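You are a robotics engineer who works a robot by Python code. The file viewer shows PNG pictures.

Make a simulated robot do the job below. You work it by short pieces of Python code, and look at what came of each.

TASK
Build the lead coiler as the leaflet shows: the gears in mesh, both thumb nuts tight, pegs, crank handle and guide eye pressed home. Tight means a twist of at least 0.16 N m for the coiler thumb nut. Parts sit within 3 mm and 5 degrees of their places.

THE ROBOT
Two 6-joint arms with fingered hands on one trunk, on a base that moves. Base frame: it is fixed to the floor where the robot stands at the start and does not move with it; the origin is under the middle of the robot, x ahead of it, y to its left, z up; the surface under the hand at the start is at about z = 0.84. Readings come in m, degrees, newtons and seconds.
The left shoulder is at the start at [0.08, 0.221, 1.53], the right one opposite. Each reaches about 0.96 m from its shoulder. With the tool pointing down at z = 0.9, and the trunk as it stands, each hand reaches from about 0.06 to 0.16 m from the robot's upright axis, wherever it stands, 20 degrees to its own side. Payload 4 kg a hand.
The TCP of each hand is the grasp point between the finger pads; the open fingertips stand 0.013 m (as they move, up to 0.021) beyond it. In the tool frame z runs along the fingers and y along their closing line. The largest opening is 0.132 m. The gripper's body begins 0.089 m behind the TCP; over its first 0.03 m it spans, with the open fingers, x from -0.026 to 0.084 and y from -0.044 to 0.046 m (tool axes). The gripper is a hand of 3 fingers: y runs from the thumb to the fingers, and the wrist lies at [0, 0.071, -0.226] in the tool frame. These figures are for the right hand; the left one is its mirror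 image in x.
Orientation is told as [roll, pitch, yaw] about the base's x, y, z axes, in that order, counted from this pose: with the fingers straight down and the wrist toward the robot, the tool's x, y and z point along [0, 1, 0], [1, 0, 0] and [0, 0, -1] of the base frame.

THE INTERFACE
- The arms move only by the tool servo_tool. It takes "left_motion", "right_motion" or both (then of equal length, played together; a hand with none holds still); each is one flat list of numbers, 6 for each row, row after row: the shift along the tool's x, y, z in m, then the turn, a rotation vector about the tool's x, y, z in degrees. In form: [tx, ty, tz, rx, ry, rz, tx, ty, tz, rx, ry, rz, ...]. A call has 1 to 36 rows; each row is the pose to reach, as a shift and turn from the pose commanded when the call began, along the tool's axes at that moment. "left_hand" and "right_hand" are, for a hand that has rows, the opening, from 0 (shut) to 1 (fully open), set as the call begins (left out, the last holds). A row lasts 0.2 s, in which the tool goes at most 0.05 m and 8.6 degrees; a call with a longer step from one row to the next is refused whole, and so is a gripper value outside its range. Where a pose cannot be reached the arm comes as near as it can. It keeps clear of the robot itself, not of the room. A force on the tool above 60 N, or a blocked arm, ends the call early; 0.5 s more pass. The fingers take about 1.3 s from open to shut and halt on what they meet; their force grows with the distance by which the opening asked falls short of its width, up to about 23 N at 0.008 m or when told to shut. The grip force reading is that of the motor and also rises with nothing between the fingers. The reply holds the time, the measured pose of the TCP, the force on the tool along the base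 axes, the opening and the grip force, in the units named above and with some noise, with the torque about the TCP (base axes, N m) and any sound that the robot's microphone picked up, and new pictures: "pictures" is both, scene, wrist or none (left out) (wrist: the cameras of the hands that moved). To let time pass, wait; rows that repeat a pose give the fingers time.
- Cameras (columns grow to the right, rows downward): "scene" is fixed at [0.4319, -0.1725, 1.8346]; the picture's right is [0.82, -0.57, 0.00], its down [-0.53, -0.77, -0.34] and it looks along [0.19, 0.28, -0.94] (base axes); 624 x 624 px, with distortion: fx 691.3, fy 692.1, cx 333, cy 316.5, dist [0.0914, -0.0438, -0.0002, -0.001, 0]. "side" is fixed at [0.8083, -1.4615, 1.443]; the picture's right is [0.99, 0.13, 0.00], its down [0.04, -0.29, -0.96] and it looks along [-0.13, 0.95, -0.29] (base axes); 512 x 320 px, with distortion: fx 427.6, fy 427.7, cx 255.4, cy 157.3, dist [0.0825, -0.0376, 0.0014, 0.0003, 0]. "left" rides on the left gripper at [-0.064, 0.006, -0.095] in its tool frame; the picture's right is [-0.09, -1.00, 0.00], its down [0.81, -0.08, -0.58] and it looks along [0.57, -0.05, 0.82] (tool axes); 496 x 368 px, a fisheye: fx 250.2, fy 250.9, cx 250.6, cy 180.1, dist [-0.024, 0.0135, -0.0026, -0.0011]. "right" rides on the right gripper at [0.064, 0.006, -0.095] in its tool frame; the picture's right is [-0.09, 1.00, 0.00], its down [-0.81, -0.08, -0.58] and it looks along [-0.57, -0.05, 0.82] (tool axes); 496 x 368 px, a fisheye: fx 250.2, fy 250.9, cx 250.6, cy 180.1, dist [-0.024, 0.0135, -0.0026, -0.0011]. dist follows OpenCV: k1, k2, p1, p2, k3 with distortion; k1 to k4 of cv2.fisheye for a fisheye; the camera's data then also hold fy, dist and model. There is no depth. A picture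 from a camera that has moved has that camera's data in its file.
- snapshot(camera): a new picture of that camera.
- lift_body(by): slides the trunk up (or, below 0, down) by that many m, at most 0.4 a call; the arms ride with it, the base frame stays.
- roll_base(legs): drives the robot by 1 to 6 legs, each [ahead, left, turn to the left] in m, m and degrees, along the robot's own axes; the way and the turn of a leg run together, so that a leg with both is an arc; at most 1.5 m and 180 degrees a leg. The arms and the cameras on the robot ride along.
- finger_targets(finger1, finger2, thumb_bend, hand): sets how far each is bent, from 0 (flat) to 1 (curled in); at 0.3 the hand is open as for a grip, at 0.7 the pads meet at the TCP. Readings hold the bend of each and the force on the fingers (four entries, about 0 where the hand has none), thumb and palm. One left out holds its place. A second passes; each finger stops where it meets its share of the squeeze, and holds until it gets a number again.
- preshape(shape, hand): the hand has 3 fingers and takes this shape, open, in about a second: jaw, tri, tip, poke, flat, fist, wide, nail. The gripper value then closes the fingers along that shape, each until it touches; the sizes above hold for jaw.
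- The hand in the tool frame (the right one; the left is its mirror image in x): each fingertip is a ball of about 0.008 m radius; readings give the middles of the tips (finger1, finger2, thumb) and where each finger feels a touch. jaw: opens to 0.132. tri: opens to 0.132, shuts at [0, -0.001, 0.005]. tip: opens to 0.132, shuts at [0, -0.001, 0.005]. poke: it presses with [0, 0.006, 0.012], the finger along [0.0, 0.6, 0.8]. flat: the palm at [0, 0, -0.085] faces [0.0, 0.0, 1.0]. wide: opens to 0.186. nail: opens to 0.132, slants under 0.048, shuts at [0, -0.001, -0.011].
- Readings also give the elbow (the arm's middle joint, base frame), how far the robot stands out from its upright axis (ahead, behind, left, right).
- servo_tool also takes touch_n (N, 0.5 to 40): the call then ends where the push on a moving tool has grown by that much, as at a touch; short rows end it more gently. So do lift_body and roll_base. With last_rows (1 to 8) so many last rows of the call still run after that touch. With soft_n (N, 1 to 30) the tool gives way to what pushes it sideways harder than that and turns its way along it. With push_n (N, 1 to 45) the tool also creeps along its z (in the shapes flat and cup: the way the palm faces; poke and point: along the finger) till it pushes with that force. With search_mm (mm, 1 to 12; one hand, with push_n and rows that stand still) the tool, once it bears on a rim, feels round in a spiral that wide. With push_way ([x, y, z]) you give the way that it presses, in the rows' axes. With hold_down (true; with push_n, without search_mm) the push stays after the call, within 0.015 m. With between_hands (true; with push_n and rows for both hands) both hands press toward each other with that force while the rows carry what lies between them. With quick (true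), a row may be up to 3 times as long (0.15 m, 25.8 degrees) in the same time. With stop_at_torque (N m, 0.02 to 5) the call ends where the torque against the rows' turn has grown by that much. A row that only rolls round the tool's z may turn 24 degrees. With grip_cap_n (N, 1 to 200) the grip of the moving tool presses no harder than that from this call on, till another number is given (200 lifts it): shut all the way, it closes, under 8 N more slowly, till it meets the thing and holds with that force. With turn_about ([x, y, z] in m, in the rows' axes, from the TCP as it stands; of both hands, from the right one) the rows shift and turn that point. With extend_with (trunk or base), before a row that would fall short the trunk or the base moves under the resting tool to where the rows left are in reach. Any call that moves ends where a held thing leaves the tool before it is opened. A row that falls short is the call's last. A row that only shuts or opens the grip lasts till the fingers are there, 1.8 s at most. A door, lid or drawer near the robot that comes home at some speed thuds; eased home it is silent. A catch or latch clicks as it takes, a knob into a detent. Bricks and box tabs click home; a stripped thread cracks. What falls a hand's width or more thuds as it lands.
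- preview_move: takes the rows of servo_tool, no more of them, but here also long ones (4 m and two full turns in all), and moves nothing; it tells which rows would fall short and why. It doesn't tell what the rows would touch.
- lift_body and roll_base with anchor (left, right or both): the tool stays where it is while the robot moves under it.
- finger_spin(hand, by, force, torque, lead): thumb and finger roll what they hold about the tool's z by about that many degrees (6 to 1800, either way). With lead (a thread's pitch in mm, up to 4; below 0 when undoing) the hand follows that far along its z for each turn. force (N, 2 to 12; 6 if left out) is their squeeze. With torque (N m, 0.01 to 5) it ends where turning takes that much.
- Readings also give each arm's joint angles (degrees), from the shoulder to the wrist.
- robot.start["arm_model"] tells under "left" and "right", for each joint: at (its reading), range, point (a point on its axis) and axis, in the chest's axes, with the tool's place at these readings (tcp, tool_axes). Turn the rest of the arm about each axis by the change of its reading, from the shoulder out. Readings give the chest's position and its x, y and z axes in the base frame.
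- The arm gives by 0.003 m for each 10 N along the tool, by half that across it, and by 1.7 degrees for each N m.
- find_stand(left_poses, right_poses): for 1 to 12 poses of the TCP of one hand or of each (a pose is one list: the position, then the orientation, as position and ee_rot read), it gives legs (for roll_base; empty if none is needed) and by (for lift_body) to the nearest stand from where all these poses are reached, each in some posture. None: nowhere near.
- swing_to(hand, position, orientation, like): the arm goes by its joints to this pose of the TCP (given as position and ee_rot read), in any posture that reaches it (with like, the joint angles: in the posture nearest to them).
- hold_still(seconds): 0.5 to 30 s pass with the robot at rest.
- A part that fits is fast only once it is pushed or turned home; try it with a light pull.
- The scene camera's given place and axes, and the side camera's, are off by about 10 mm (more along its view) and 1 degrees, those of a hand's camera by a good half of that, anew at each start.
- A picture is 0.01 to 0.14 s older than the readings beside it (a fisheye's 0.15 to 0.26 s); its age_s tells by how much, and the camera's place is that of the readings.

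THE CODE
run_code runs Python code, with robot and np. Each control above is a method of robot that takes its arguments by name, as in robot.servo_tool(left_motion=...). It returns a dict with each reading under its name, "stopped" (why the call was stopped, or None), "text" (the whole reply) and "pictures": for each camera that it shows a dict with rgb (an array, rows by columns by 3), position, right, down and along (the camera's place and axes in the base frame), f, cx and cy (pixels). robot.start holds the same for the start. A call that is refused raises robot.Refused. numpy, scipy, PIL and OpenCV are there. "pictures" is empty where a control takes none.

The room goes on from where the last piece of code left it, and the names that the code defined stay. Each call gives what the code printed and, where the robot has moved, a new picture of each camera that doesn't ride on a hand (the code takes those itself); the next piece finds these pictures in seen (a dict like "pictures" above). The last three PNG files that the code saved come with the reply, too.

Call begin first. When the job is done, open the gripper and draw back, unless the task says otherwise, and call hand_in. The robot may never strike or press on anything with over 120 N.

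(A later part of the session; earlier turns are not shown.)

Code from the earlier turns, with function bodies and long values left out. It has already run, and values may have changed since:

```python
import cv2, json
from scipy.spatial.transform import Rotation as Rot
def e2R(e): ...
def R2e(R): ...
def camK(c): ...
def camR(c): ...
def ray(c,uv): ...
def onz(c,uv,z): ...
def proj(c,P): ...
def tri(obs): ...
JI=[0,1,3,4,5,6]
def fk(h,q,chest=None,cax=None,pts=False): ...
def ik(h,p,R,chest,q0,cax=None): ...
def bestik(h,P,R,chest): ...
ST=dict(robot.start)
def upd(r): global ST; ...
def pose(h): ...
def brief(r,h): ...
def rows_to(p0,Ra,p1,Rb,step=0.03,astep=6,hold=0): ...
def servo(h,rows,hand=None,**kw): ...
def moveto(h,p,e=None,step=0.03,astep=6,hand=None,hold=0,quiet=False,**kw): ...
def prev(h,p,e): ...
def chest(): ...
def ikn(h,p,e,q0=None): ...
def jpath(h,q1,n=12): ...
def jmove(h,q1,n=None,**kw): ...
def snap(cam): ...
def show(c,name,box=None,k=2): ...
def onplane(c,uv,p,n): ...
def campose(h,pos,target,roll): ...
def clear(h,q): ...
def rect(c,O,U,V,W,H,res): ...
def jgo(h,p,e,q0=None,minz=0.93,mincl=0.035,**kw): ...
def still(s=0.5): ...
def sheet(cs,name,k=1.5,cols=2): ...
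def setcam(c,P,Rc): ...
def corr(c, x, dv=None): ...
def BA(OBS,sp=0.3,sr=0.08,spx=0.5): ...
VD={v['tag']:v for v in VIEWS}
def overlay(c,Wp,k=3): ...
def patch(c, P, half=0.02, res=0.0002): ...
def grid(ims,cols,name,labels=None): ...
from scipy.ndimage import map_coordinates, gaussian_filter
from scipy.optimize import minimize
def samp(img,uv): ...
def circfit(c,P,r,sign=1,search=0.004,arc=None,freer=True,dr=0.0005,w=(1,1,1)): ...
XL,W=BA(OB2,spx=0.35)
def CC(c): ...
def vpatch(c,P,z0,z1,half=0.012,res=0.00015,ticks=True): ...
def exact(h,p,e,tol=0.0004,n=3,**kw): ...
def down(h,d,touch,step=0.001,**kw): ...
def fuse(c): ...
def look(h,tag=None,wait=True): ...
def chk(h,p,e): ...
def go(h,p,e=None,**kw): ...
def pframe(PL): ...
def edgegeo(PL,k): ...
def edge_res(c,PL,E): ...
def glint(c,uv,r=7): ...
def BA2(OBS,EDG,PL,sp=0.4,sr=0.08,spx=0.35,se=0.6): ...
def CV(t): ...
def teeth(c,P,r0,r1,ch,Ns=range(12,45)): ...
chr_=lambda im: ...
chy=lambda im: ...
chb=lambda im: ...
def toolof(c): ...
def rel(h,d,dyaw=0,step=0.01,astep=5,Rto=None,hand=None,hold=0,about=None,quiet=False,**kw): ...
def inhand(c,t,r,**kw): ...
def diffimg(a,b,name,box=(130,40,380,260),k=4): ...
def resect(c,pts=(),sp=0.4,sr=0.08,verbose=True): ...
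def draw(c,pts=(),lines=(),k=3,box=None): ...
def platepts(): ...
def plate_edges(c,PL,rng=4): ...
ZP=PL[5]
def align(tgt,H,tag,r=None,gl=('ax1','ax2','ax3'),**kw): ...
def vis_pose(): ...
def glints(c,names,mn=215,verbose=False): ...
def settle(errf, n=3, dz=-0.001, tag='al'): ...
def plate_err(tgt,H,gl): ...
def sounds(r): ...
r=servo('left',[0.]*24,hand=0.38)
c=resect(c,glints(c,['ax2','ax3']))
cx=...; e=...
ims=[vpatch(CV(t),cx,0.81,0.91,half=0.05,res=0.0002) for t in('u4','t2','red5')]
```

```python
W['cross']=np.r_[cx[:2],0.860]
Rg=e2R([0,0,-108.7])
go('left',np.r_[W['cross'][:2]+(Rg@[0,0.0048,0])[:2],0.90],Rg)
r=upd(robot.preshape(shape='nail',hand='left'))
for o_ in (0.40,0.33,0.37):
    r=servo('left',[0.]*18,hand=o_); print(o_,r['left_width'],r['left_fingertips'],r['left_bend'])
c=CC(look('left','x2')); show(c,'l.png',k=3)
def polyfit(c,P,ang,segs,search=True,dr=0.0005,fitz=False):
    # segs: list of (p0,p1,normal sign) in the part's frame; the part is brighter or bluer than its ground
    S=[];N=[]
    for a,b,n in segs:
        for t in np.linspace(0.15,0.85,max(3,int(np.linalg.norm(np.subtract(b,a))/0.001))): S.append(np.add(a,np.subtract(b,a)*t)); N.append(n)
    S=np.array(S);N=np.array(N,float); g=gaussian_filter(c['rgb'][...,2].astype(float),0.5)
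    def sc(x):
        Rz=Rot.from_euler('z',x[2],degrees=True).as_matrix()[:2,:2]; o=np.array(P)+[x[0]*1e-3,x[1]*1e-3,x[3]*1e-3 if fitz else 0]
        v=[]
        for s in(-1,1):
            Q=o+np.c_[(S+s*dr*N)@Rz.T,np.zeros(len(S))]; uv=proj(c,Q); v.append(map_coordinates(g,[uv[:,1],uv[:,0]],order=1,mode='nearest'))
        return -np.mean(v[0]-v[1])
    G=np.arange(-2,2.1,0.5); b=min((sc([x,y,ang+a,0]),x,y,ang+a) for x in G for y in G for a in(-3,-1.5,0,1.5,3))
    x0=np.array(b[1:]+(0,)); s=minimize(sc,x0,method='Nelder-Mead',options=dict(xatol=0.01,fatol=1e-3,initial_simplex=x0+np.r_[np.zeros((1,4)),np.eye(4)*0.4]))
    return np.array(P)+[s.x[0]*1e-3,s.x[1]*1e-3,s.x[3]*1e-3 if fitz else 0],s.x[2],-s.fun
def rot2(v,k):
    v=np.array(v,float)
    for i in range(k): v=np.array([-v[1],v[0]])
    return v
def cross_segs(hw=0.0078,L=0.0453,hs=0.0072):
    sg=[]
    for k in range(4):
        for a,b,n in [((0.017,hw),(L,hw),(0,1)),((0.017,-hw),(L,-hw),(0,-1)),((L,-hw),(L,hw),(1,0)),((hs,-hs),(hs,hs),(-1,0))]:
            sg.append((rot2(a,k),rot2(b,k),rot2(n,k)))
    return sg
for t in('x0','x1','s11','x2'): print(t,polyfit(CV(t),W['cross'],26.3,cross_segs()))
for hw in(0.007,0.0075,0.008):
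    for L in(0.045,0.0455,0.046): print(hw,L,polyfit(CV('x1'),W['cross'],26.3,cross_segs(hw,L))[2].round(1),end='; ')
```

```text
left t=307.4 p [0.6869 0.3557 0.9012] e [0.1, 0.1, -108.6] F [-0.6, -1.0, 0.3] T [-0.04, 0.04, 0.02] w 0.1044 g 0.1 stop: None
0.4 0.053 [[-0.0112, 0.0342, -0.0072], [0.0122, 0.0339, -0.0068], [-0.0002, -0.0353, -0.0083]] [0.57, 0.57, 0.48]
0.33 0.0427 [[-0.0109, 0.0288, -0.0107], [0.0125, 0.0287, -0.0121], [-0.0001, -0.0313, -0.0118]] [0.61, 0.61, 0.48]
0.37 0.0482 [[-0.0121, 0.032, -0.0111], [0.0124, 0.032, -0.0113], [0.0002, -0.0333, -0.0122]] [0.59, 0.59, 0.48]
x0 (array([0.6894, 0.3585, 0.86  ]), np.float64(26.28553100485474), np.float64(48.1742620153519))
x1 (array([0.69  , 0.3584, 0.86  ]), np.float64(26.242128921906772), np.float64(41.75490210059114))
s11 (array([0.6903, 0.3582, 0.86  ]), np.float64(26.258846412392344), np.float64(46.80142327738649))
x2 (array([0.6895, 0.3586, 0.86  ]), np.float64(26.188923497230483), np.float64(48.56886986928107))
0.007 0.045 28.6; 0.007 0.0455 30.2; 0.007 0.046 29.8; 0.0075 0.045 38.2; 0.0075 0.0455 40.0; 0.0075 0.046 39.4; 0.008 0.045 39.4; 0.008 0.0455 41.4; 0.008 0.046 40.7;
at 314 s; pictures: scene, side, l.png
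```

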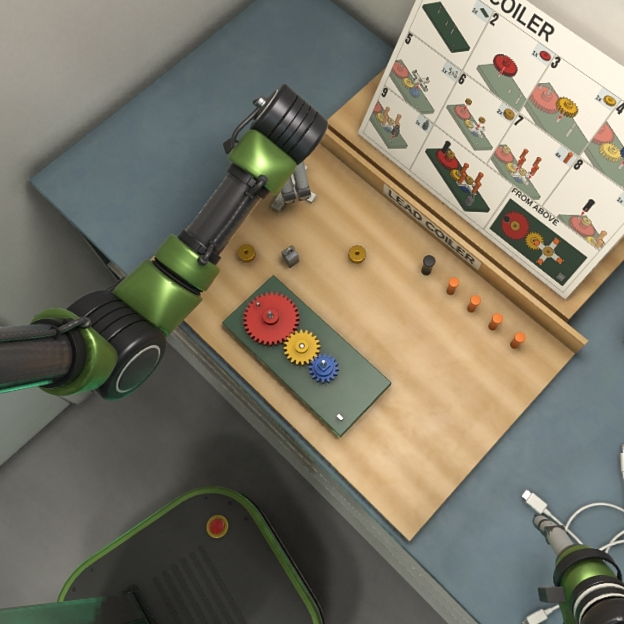

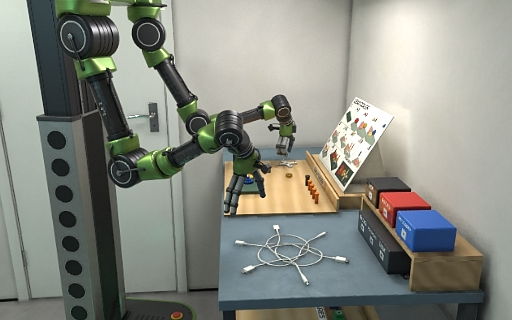

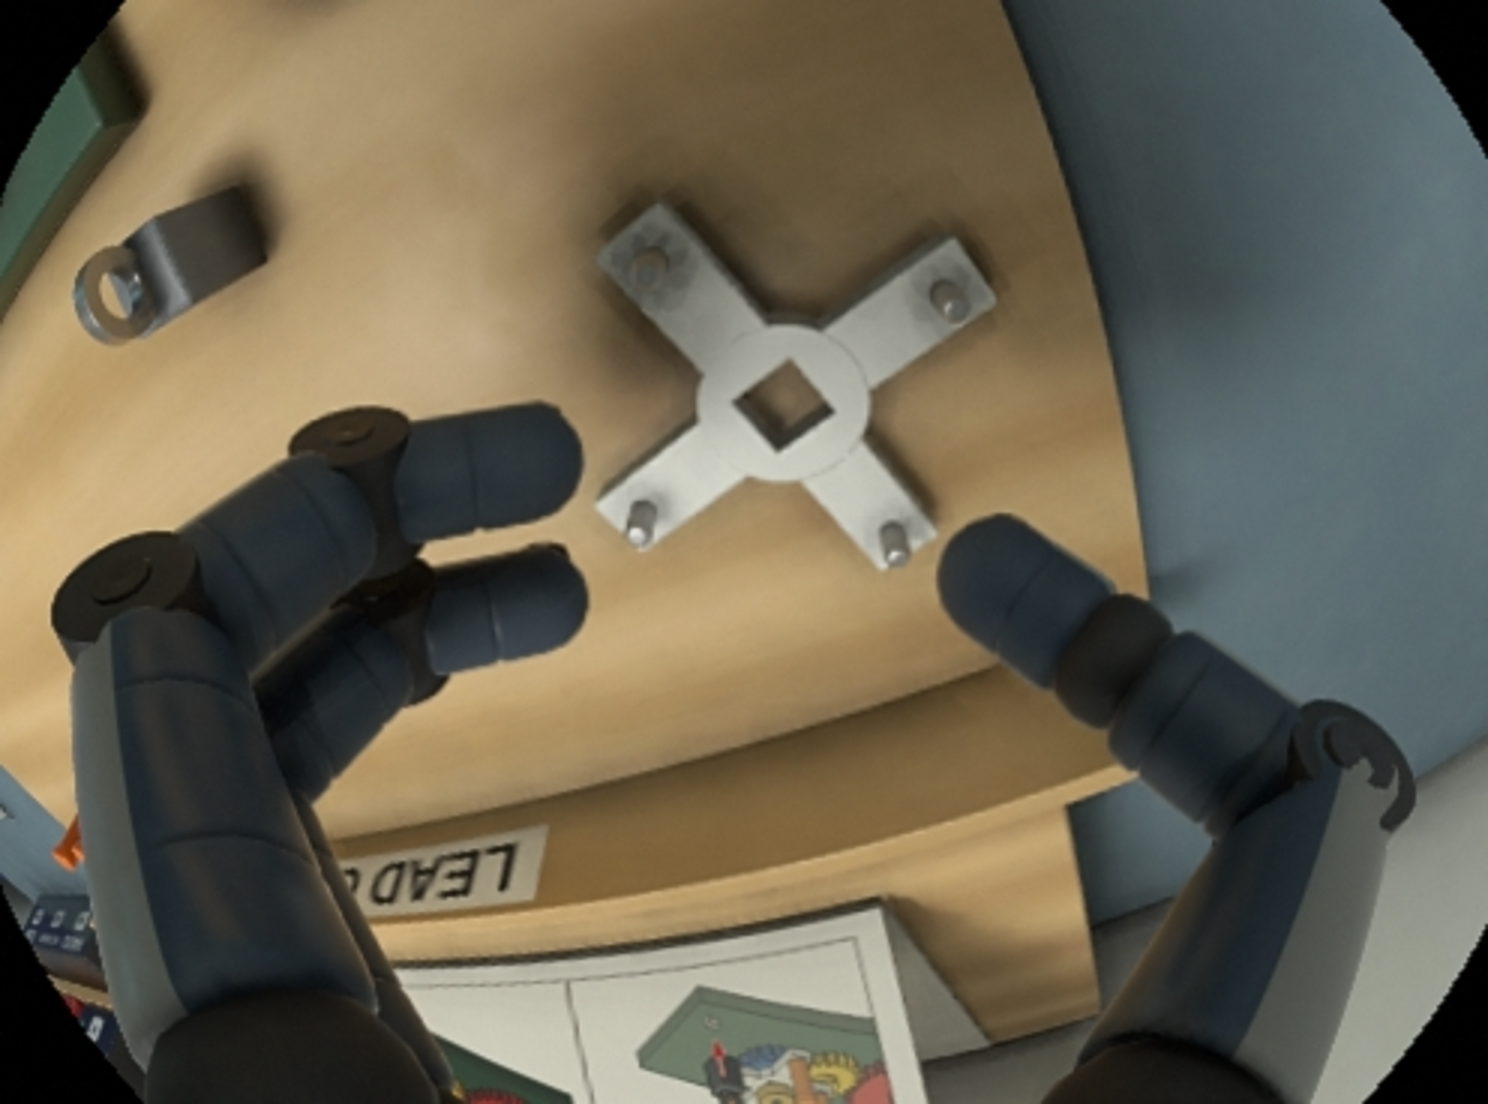

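```python
CS=cross_segs()
rel('left',[0,0,-0.025],step=0.006)
def cross_err(c):
    Q,a,s=polyfit(c,W['cross'],26.25,CS); p,R=toolof(c); print('  tcp',p,R2e(R).round(2),'ang %.2f'%a,end=''); return c,Q-(p+R@[0,-0.0047,0])
c=settle(cross_err,n=3,dz=-0.0015)
r=down('left',0.022,2.0,step=0.00065); print(r['left_finger forces'],r.get('left_touch'))
r=servo('left',[0.]*36,push_n=3); brief(r,'left'); print(r['left_finger forces'],r.get('left_touch'))
c=CC(look('left','x3')); Q,a,s=polyfit(c,W['cross'],26.25,CS); p,R=toolof(c); print(p,R.T@(Q-p)*1000,a); show(c,'l.png',k=3)
```

```text
left t=315.0 p [0.6873 0.3536 0.8758] e [0.1, 0.0, -108.6] F [-0.4, -0.4, -0.1] T [-0.02, 0.04, 0.0] w 0.0482 g 0.0 stop: None
  tcp [0.6865 0.3544 0.8759] [   0.13    0.07 -108.61] ang 26.18  err mm [  1.29  -0.68 -15.91]
  tcp [0.6875 0.3536 0.8744] [   0.09   -0.01 -108.6 ] ang 26.21  err mm [  0.21   0.46 -14.35]
  tcp [0.6886 0.353  0.872 ] [   0.12    0.01 -108.6 ] ang 26.22  err mm [ -0.58   0.68 -12.  ]
left t=326.2 p [0.6884 0.3536 0.8507] e [0.2, 0.2, -108.6] F [0.6, -0.8, 1.2] T [0.07, 0.03, -0.03] w 0.0488 g 0.0 stop: stopped in row 34 (left hand): the force on the tool changed by as much as was asked; the commanded pose now lies on the row's line, as far along as the tool got
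[0.0, 0.0, 0.0, 0.0, 1.6, 0.1] [None, None, [-0.0011, -0.0344, -0.0018]]
left t=327.8 p [0.6883 0.3536 0.8505] e [0.1, 0.2, -108.6] F [0.0, 1.1, 4.5] T [0.14, -0.04, 0.01] w 0.0488 g 0.1 stop: None
[0.1, 0.0, 0.0, 0.0, 3.9, 0.0] [None, None, [-0.0006, -0.0342, -0.0005]]
[0.6882 0.3536 0.8506] [-0.1075 -5.2773 -9.3638] 26.182097597037284
at 328 s; pictures: scene, side, l.png
```

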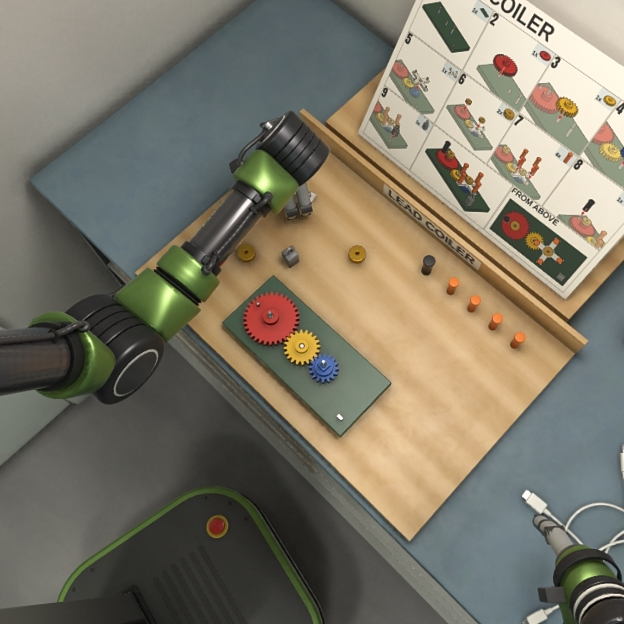

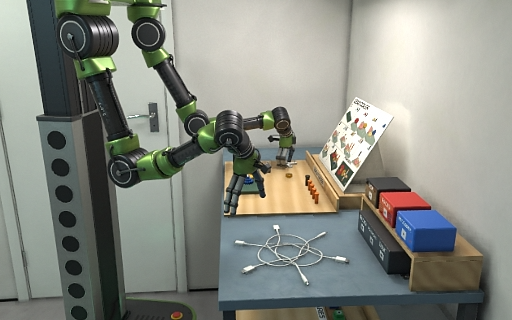

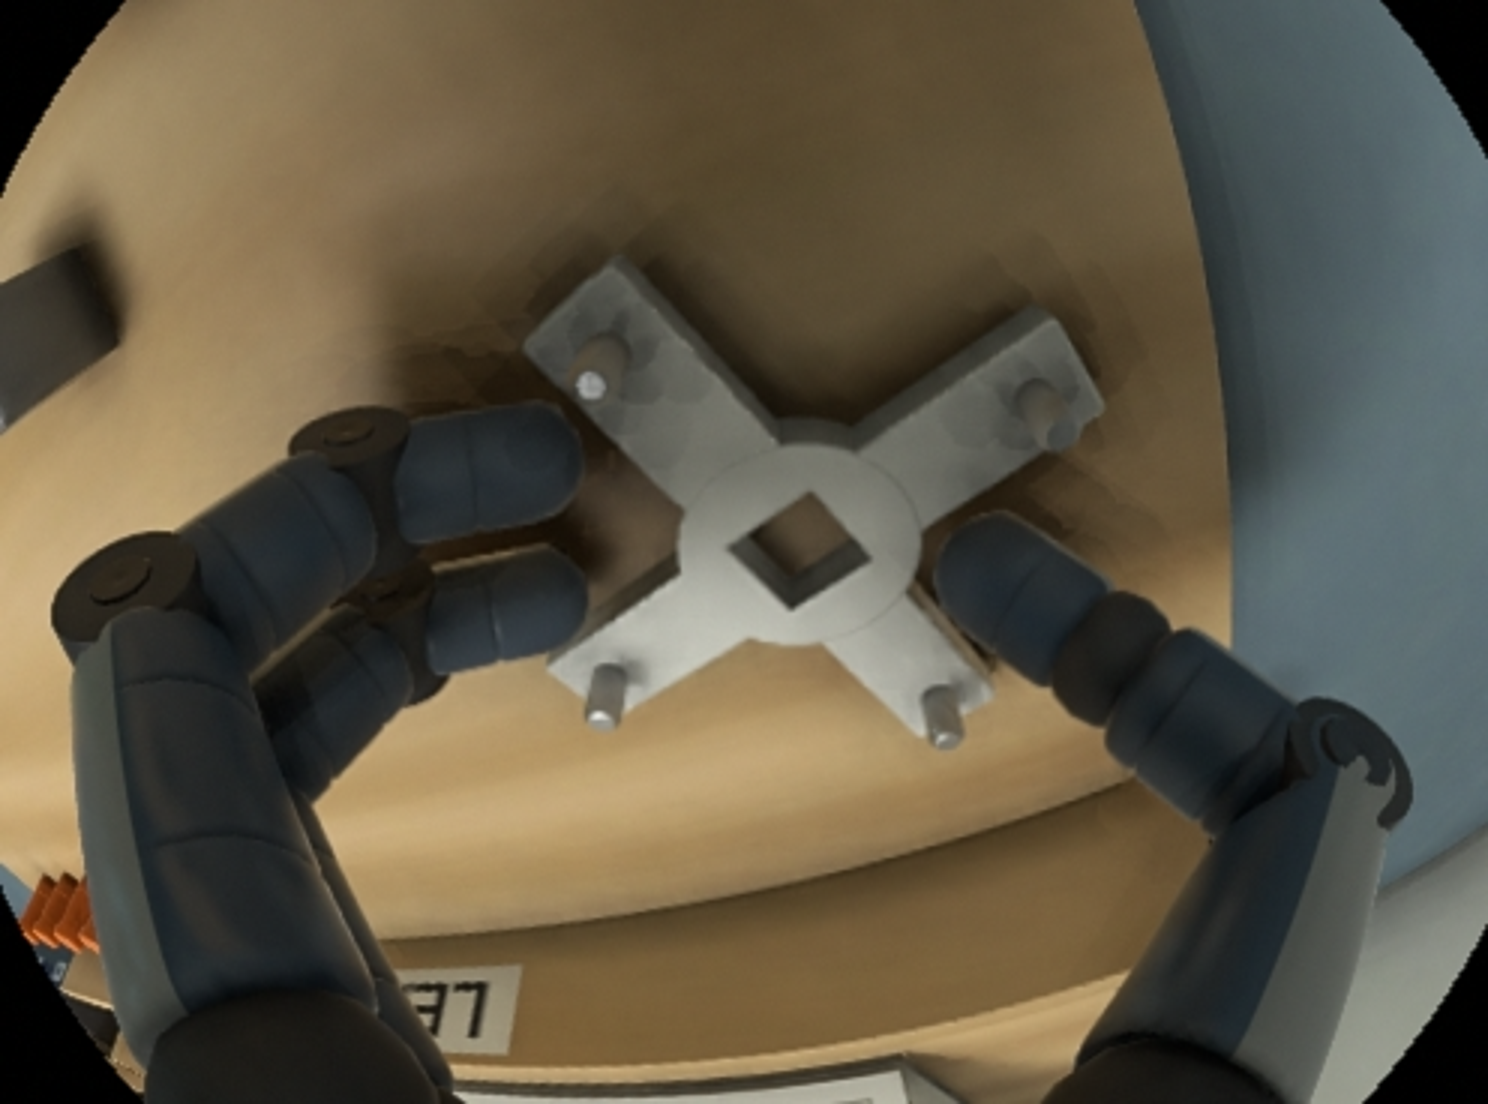

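```python
r=servo('left',[0.]*48,hand=0.0,grip_cap_n=5,push_n=3); brief(r,'left'); print(r['left_finger forces'],r['left_fingertips'],r.get('left_touch'))
cb=CC(look('left','x4')); Q,a,s=polyfit(cb,W['cross'],26.25,CS); p,R=toolof(cb); HX=R.T@(Q-p); print(p,HX*1000,a,s); show(cb,'l.png',k=3)
```

```text
left t=330.9 p [0.6888 0.3538 0.8497] e [0.1, 0.2, -108.5] F [0.8, 0.8, 2.4] T [-0.01, -0.02, 0.02] w 0.0387 g 5.3 stop: None
[2.6, 2.5, 0.0, 0.0, 5.7, 0.1] [[-0.0121, 0.0264, -0.0114], [0.0115, 0.0269, -0.0106], [0.0001, -0.0293, -0.0118]] [[-0.016, 0.0223, -0.0068], [0.0153, 0.0223, -0.007], [-0.0013, -0.0237, -0.008]]
[0.6881 0.3536 0.8501] [-0.1995 -5.2996 -9.914 ] 25.73830659762399 34.94035644367972
at 331 s; pictures: scene, side, l.png
```

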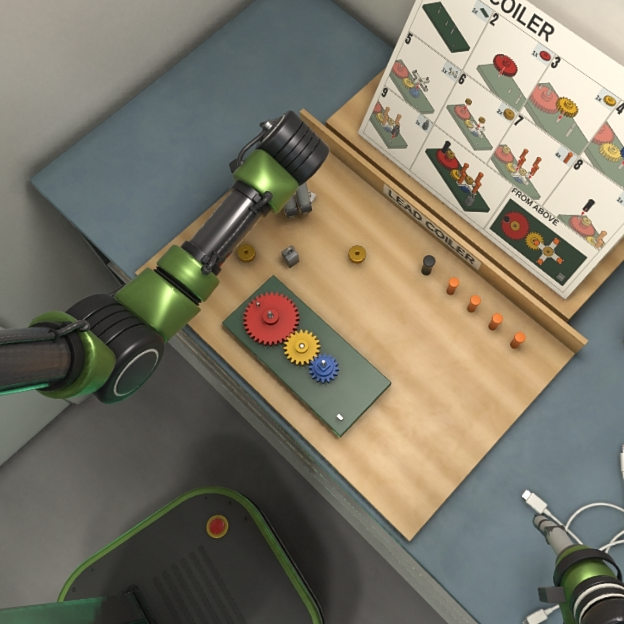

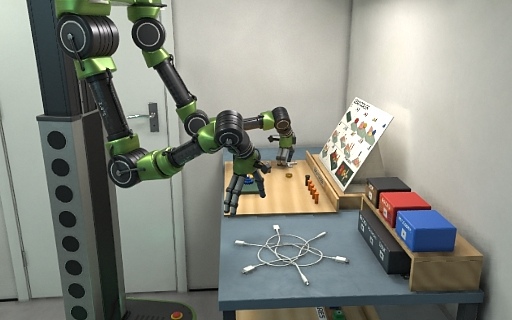

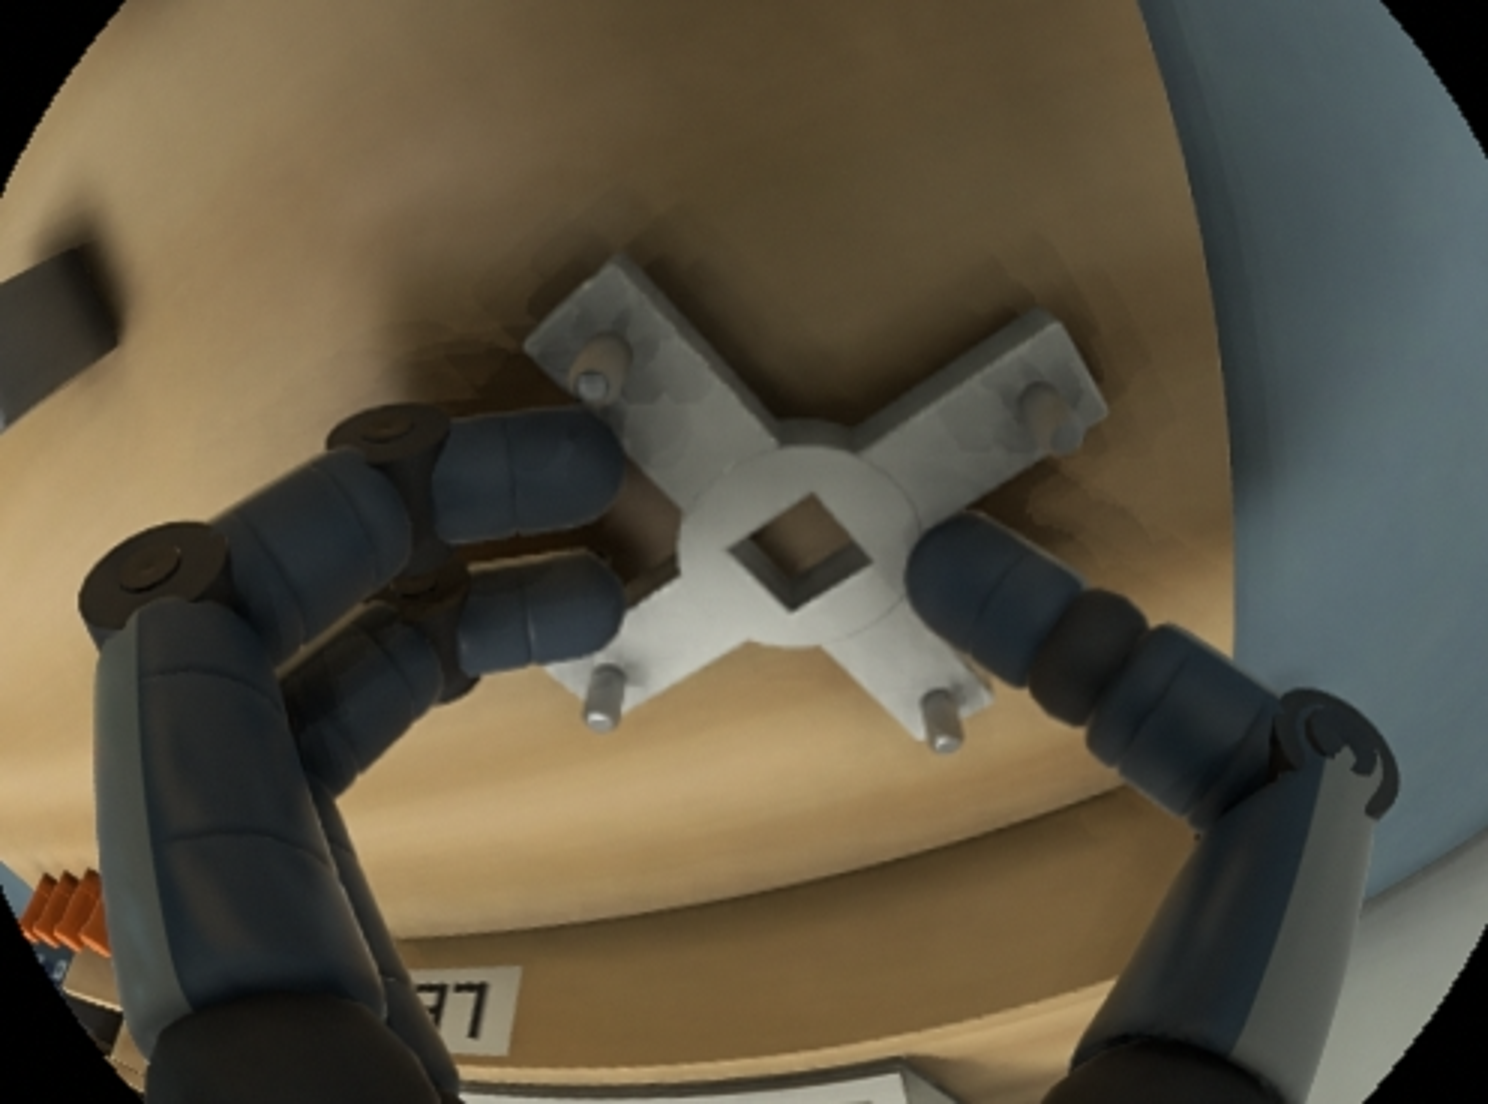

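```python
r=rel('left',[0,0,0.010],step=0.002); sounds(r); print(r['left_finger forces'],r.get('left_touch'))
still(2.0)
c=CC(look('left','x5')); p,R=toolof(c); Q,a,s=polyfit(c,p+R@HX,25.7,CS); print(p,R.T@(Q-p)*1000,a,s,ST['left_width'],ST['left_finger forces'],ST.get('left_touch'))
diffimg(cb,c,'d.png',box=(130,60,400,280))
```

```text
left t=333.2 p [0.6872 0.3541 0.8595] e [0.0, 0.1, -108.5] F [0.0, 0.8, 0.4] T [-0.02, -0.04, -0.03] w 0.0219 g 0.1 stop: stopped in row 6 (left hand): the held thing left the tool; the commanded pose is now the measured one
[0.1, 0.1, 0.0, 0.0, 0.0, 0.0] None
[0.6872 0.3539 0.858 ] [-1.9465 -4.6932 -9.9167] 28.950753934586444 4.396848009579161 0.0 [0.0, 0.0, 0.1, 0.0, 0.0, 0.0] [[-0.0161, 0.0222, -0.0082], [0.0155, 0.0219, -0.0072], [-0.0008, -0.0226, -0.0084]]
at 336 s; pictures: scene, side, d.png
```

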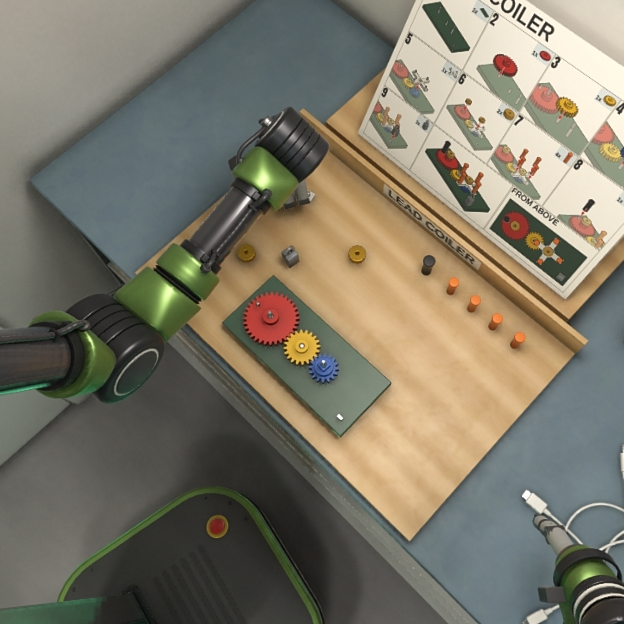

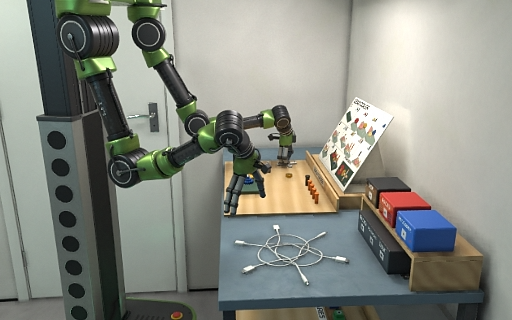

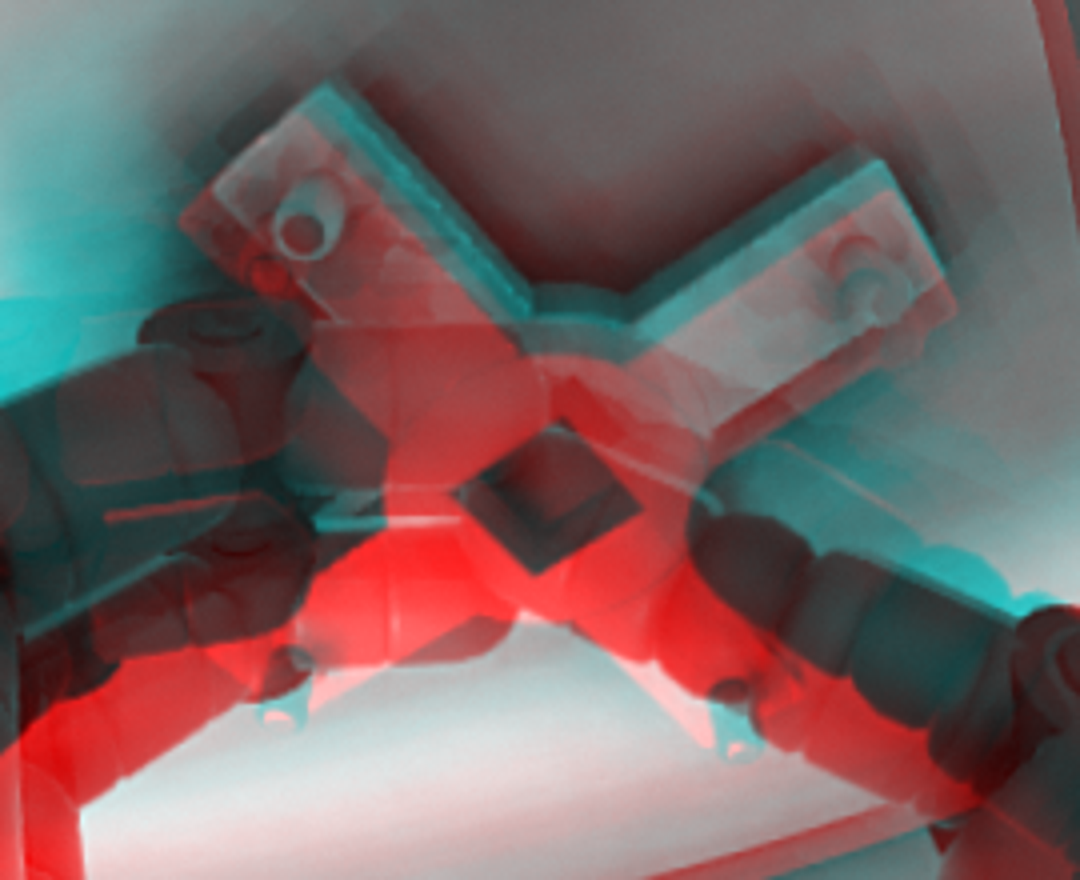

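```python
rel('left',[0,0,0.04],step=0.008)
r=upd(robot.preshape(shape='jaw',hand='left')); r=servo('left',[0.]*18,hand=0.39,grip_cap_n=12); print(r['left_width'],r['left_fingertips'])
W['cross'][2]=0.859
c=CC(look('left','x6')); Q,a,s=polyfit(c,W['cross'],26.25,CS,fitz=True); print(Q,a,s); 
Q,a,s=polyfit(c,W['cross'],26.25,CS); print(Q,a,s); W['cross']=Q
rel('left',[0,0,0.880-pose('left')[0][2]],step=0.006)
c=settle(cross_err,n=2,dz=-0.0015)
r=down('left',0.014,2.0,step=0.00065); print(r['left_finger forces'],r.get('left_touch'))
for f in (3,6,10):
    r=servo('left',[0.]*36,push_n=f); brief(r,'left'); print(r['left_finger forces'],r['left_fingertips'],r.get('left_touch'))
    c=CC(look('left','x7')); print(polyfit(c,W['cross'],26.25,CS,fitz=True)[0]-toolof(c)[0])
show(c,'l.png',k=3)
```

```text
left t=337.7 p [0.6878 0.3529 0.8987] e [0.1, 0.1, -108.5] F [0.1, 0.1, -0.2] T [0.0, 0.05, 0.01] w 0.0 g 5.1 stop: None
0.052 [[-0.0127, 0.0342, 0.0051], [0.0114, 0.0346, 0.0043], [-0.0002, -0.0351, 0.0042]]
[0.6887 0.3602 0.8608] 25.913160210305385 48.89492073485504
[0.6895 0.3601 0.859 ] 25.89726895922044 46.444072340893726
left t=342.9 p [0.6879 0.3539 0.8802] e [0.0, 0.1, -108.5] F [0.1, -0.5, -0.3] T [-0.02, 0.02, 0.0] w 0.052 g 0.1 stop: None
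  tcp [0.688  0.3537 0.8804] [   0.05    0.09 -108.51] ang 25.89  err mm [  0.39   1.85 -21.43]
  tcp [0.6882 0.3559 0.8779] [   0.11    0.11 -108.55] ang 25.87  err mm [ -0.54  -0.13 -18.9 ]
left t=349.6 p [0.6878 0.3557 0.8662] e [0.0, 0.2, -108.5] F [0.9, -0.5, 1.1] T [0.08, -0.02, -0.01] w 0.0518 g 0.0 stop: stopped in row 20 (left hand): the force on the tool changed by as much as was asked; the commanded pose now lies on the row's line, as far along as the tool got
[0.0, 0.0, 0.1, 0.0, 0.7, 0.0] [None, None, [-0.0013, -0.0375, 0.0148]]
left t=351.0 p [0.6878 0.3552 0.8664] e [0.1, -0.1, -108.6] F [-2.0, 1.0, 3.7] T [-0.11, 0.09, -0.05] w 0.0507 g 0.1 stop: None
[1.9, 1.8, 0.0, 0.0, 0.6, 0.0] [[-0.0127, 0.0342, 0.0051], [0.0114, 0.0346, 0.0043], [-0.0002, -0.0351, 0.0042]] [[-0.0126, 0.0342, 0.0151], [0.0111, 0.0344, 0.0152], [-0.001, -0.038, 0.0149]]
[ 0.0005  0.0051 -0.0053]
left t=353.4 p [0.6881 0.3556 0.8662] e [0.2, -0.1, -108.6] F [-0.8, -0.4, 5.8] T [-0.05, -0.01, -0.08] w 0.0519 g 0.0 stop: None
[1.9, 1.7, 0.1, 0.1, 1.9, 0.0] [[-0.0127, 0.0342, 0.0051], [0.0114, 0.0346, 0.0043], [-0.0002, -0.0351, 0.0042]] [[-0.0134, 0.0329, 0.0137], [0.0103, 0.0338, 0.0152], [-0.0025, -0.0378, 0.0138]]
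[ 0.0002  0.0048 -0.0052]
left t=355.4 p [0.6881 0.3552 0.866 ] e [0.2, -0.1, -108.7] F [-1.2, 0.1, 10.0] T [0.01, 0.02, -0.03] w 0.051 g 0.0 stop: None
[3.4, 1.2, 0.0, 0.0, 5.0, 0.0] [[-0.0127, 0.0342, 0.0051], [0.0114, 0.0346, 0.0043], [-0.0002, -0.0338, 0.0042]] [[-0.0128, 0.0338, 0.0135], [0.0105, 0.0344, 0.0139], [-0.0007, -0.038, 0.0139]]
[ 0.0003  0.0052 -0.005 ]
at 356 s; pictures: scene, side, l.png
```

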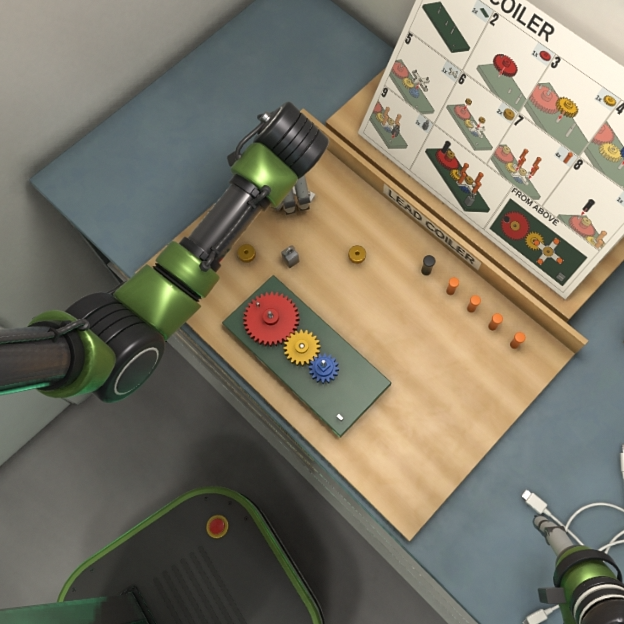

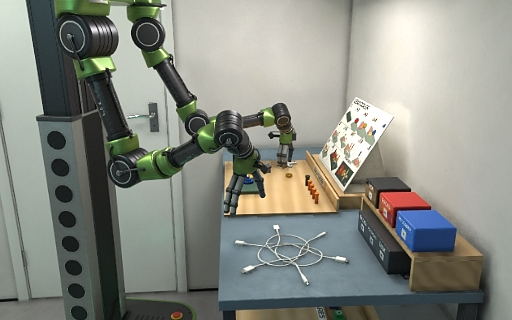

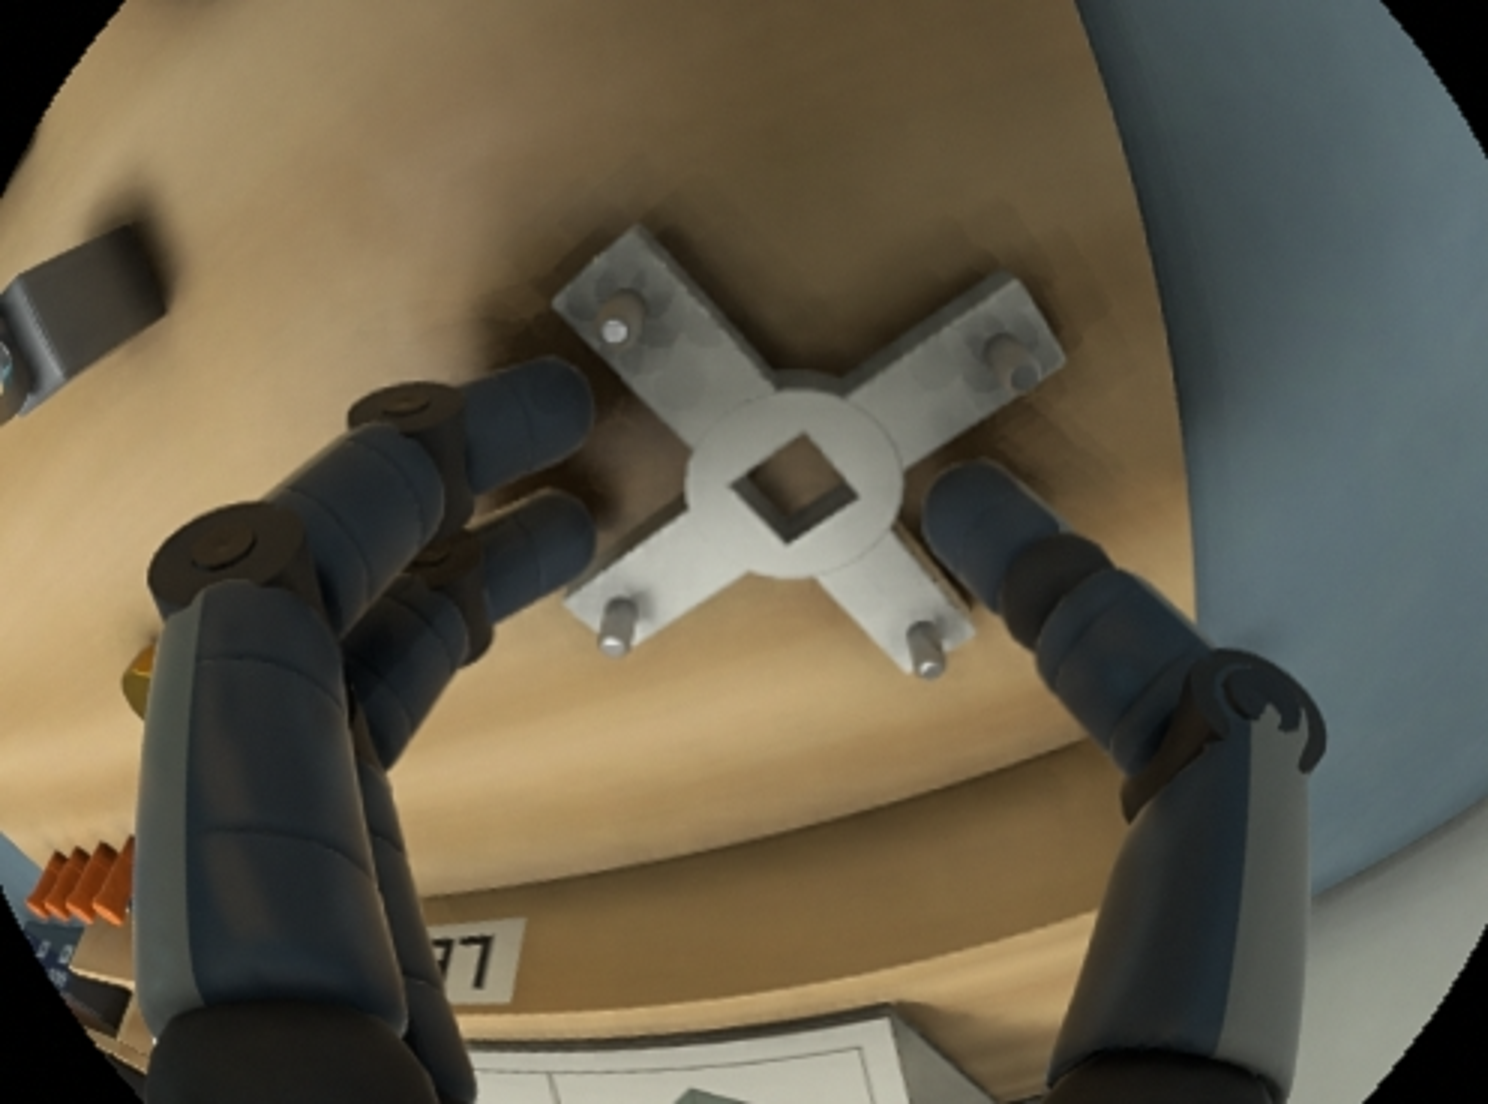

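```python
r=servo('left',[0.]*48,hand=0.0,grip_cap_n=9,push_n=4); brief(r,'left'); print(r['left_finger forces'],r['left_fingertips'],r.get('left_touch'))
def xfit(tag):
    c=CC(look('left',tag)); p,R=toolof(c); Q,a,s=polyfit(c,p+R@HX,XA+R2e(R)[2],CS); Q2=polyfit(c,p+R@HX,XA+R2e(R)[2],CS,fitz=True)[0]
    print('  tcp',p,'in hand',(R.T@(Q-p)*1000).round(2),(R.T@(Q2-p)*1000).round(2),'ang %.2f score %.0f'%(a-R2e(R)[2],s)); return c
HX=np.array([0,-0.005,0.0062]); XA=134.5
cb=xfit('x8')
for i in range(3):
    r=rel('left',[0,0,0.0015],hold=3); print(r['left_finger forces'],r.get('left_touch')); c=xfit('x9')
    if r['stopped'] or r['left_width']<0.033: break
diffimg(cb,c,'d.png',box=(130,60,400,280))
```

```text
left t=357.8 p [0.6896 0.3548 0.8665] e [0.1, 0.0, -108.6] F [0.1, -0.8, 4.6] T [-0.08, 0.05, 0.02] w 0.0386 g 9.0 stop: None
[5.5, 5.2, 0.0, 0.0, 7.4, 0.0] [[-0.0127, 0.0273, 0.0053], [0.0119, 0.0264, 0.0051], [-0.0007, -0.0273, 0.0026]] [[-0.015, 0.0232, 0.0078], [0.0141, 0.0219, 0.0084], [-0.0005, -0.0214, 0.0052]]
  tcp [0.6891 0.3551 0.8663] in hand [-1.24 -4.47  6.2 ] [-1.9  -4.32  4.85] ang 137.18 score 34
left t=359.1 p [0.6895 0.3547 0.8667] e [0.1, 0.0, -108.6] F [1.1, -0.3, 2.3] T [0.01, 0.01, 0.0] w 0.0385 g 8.5 stop: None
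[4.2, 3.9, 0.0, 0.1, 7.4, 0.0] [[-0.0162, 0.025, 0.007], [0.0149, 0.0221, 0.007], [-0.0014, -0.0218, 0.0057]]
  tcp [0.6888 0.355  0.8665] in hand [-1.31 -4.55  6.2 ] [-1.89 -4.42  5.02] ang 137.18 score 31
left t=360.6 p [0.6885 0.3555 0.8684] e [0.0, 0.1, -108.6] F [0.1, -0.4, 1.5] T [0.02, 0.04, -0.04] w 0.0371 g 5.8 stop: None
[2.8, 2.7, 0.1, 0.1, 4.9, 0.1] [[-0.0162, 0.0231, 0.0065], [0.0149, 0.0207, 0.007], [-0.0008, -0.0217, 0.007]]
  tcp [0.6883 0.3559 0.868 ] in hand [-1.9  -4.36  6.2 ] [-2.06 -4.33  5.87] ang 137.31 score 36
left t=362.0 p [0.6884 0.3554 0.8695] e [0.1, 0.1, -108.6] F [0.5, 0.0, 2.5] T [-0.01, 0.02, 0.01] w 0.0368 g 5.0 stop: None
[1.3, 1.5, 0.0, 0.0, 2.4, 0.0] [[-0.0153, 0.0223, 0.0093], [0.0144, 0.0209, 0.0087], [-0.0005, -0.022, 0.0089]]
  tcp [0.6888 0.3552 0.8701] in hand [-3.51 -4.2   6.19] [-2.3  -4.44  8.31] ang 137.38 score 28
at 363 s; pictures: scene, side, d.png
```

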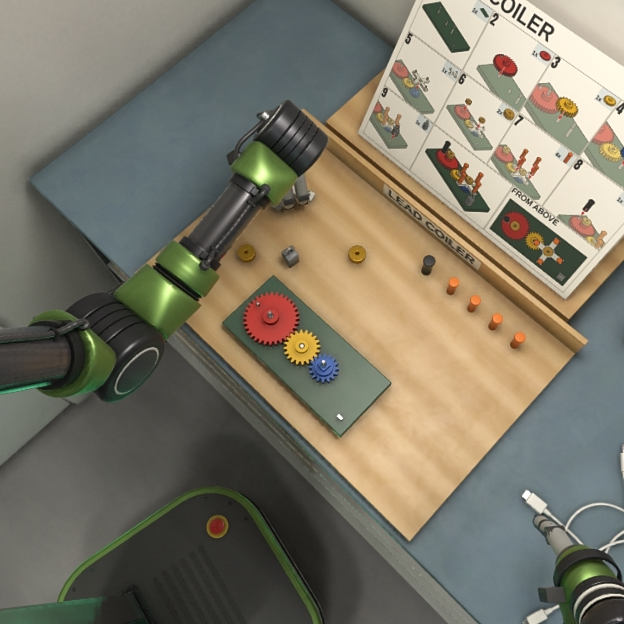

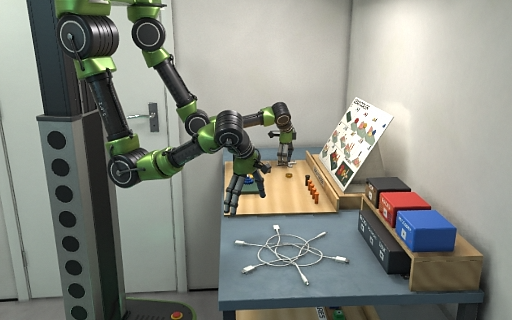

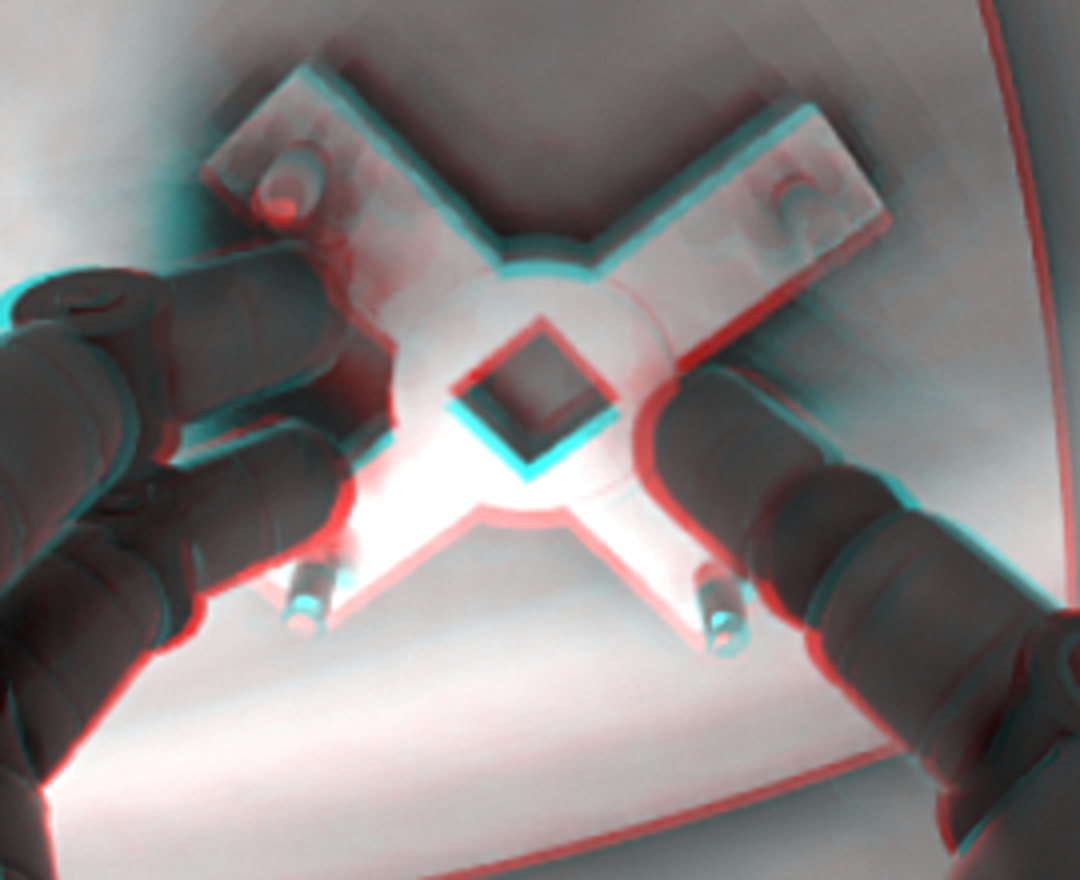

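```python
r=servo('left',[0.]*18,hand=0.38); brief(r,'left')
rel('left',[0,0,0.04],step=0.008)
c=CC(look('left','x10')); W['cross'][2]=0.8597; Q,a,s=polyfit(c,W['cross'],28.7,CS); print(Q,a,s); W['cross']=Q; XANG=a
def board_edge(c,z=0.852):
    pts=[]
    for x in np.arange(0.60,0.76,0.005):
        ys=np.arange(0.37,0.46,0.0002); uv=proj(c,np.c_[np.full_like(ys,x),ys,np.full_like(ys,z)])
        if uv.min()<3 or uv[:,0].max()>492 or uv[:,1].max()>364: 
            ok=(uv[:,0]>3)&(uv[:,0]<492)&(uv[:,1]>3)&(uv[:,1]<364); ys=ys[ok]; uv=uv[ok]
            if len(ys)<100: continue
        v=samp(c['rgb'],uv); d=v[:,0]-v[:,2]; g=np.gradient(gaussian_filter(d,3)); i=np.argmin(g)
        if 15<i<len(ys)-15 and d[i-15]>25 and d[i+15]<-5: pts.append((x,ys[i]))
    pts=np.array(pts); k=np.polyfit(pts[:,0]-0.69,pts[:,1],1); return k,len(pts),np.std(np.polyval(k,pts[:,0]-0.69)-pts[:,1])
for t in('x0','x1','x6','x10'): print(t,board_edge(CV(t)))
cst,cax=chest()
for dz in(0,0.04,0.08,0.12):
    out=[]
    for P,yaw,q0 in [((0.675,0.437,0.861),25,[30,40,0,40,0,-100,0]),((0.675,0.437,0.92),25,[30,40,0,40,0,-100,0]),((0.675,0.437,0.861),-168,[30,20,0,70,0,-60,150]),((0.675,0.437,0.861),-151,[30,20,0,70,0,-60,-160]),((0.53,0.063,0.93),97,[0,10,0,90,40,-90,110]),((0.53,0.063,0.89),97,[0,10,0,90,40,-90,110])]:
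        q,e=ik('left',np.array(P),e2R([0,0,yaw]),cst+[0,0,dz],q0,cax); out.append((q[JI].round(0).astype(int).tolist(),float(round(e,1))))
    print(dz,out)
```

```text
left t=363.9 p [0.6882 0.3562 0.8692] e [0.0, 0.0, -108.6] F [0.0, -0.3, -1.6] T [0.01, -0.02, 0.01] w 0.0497 g 0.1 stop: None
left t=365.7 p [0.6879 0.3559 0.9082] e [0.0, 0.0, -108.6] F [-0.6, -0.5, 0.3] T [-0.02, -0.03, 0.02] w 0.0497 g 0.1 stop: None
[0.6882 0.3605 0.8597] 28.697534651902075 40.58611778768642
x0 (array([0.2031, 0.4293]), 21, np.float64(7.726514811193296e-05))
x1 (array([0.2001, 0.4286]), 25, np.float64(6.490703410973407e-05))
x6 (array([0.2039, 0.4286]), 26, np.float64(5.44888245568705e-05))
x10 (array([0.203 , 0.4294]), 26, np.float64(7.730909493826863e-05))
0 [([30, 58, 12, -4, -109, -5], 3.1), ([30, 67, 2, -4, -110, -5], 13.5), ([33, 21, 78, 15, -61, 156], 0.0), ([28, 20, 79, -7, -58, -172], 34.3), ([-1, -3, 119, 41, -105, 114], 0.0), ([-1, -4, 114, 40, -100, 109], 0.0)]
0.04 [([30, 55, 12, -3, -105, -5], 17.7), ([30, 56, 19, -4, -115, -5], 2.2), ([33, 21, 71, 17, -55, 154], 0.0), ([28, 20, 72, -7, -52, -172], 31.2), ([-1, -4, 114, 40, -100, 109], 0.0), ([-1, -6, 109, 40, -95, 105], 0.0)]
0.08 [([30, 52, 12, -3, -100, -5], 33.8), ([30, 56, 12, -4, -107, -5], 10.6), ([33, 22, 63, 18, -48, 151], 0.0), ([28, 21, 63, -7, -44, -172], 27.8), ([-1, -6, 109, 40, -95, 105], 0.0), ([-1, -6, 103, 39, -90, 101], 0.0)]
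0.12 [([30, 49, 12, -3, -95, -4], 51.4), ([30, 53, 12, -3, -102, -5], 26.0), ([33, 24, 52, 21, -40, 147], 0.0), ([29, 24, 53, -8, -36, -172], 24.0), ([-1, -6, 103, 39, -90, 101], 0.0), ([-1, -6, 96, 40, -85, 96], 0.0)]
at 366 s; pictures: scene, side
```

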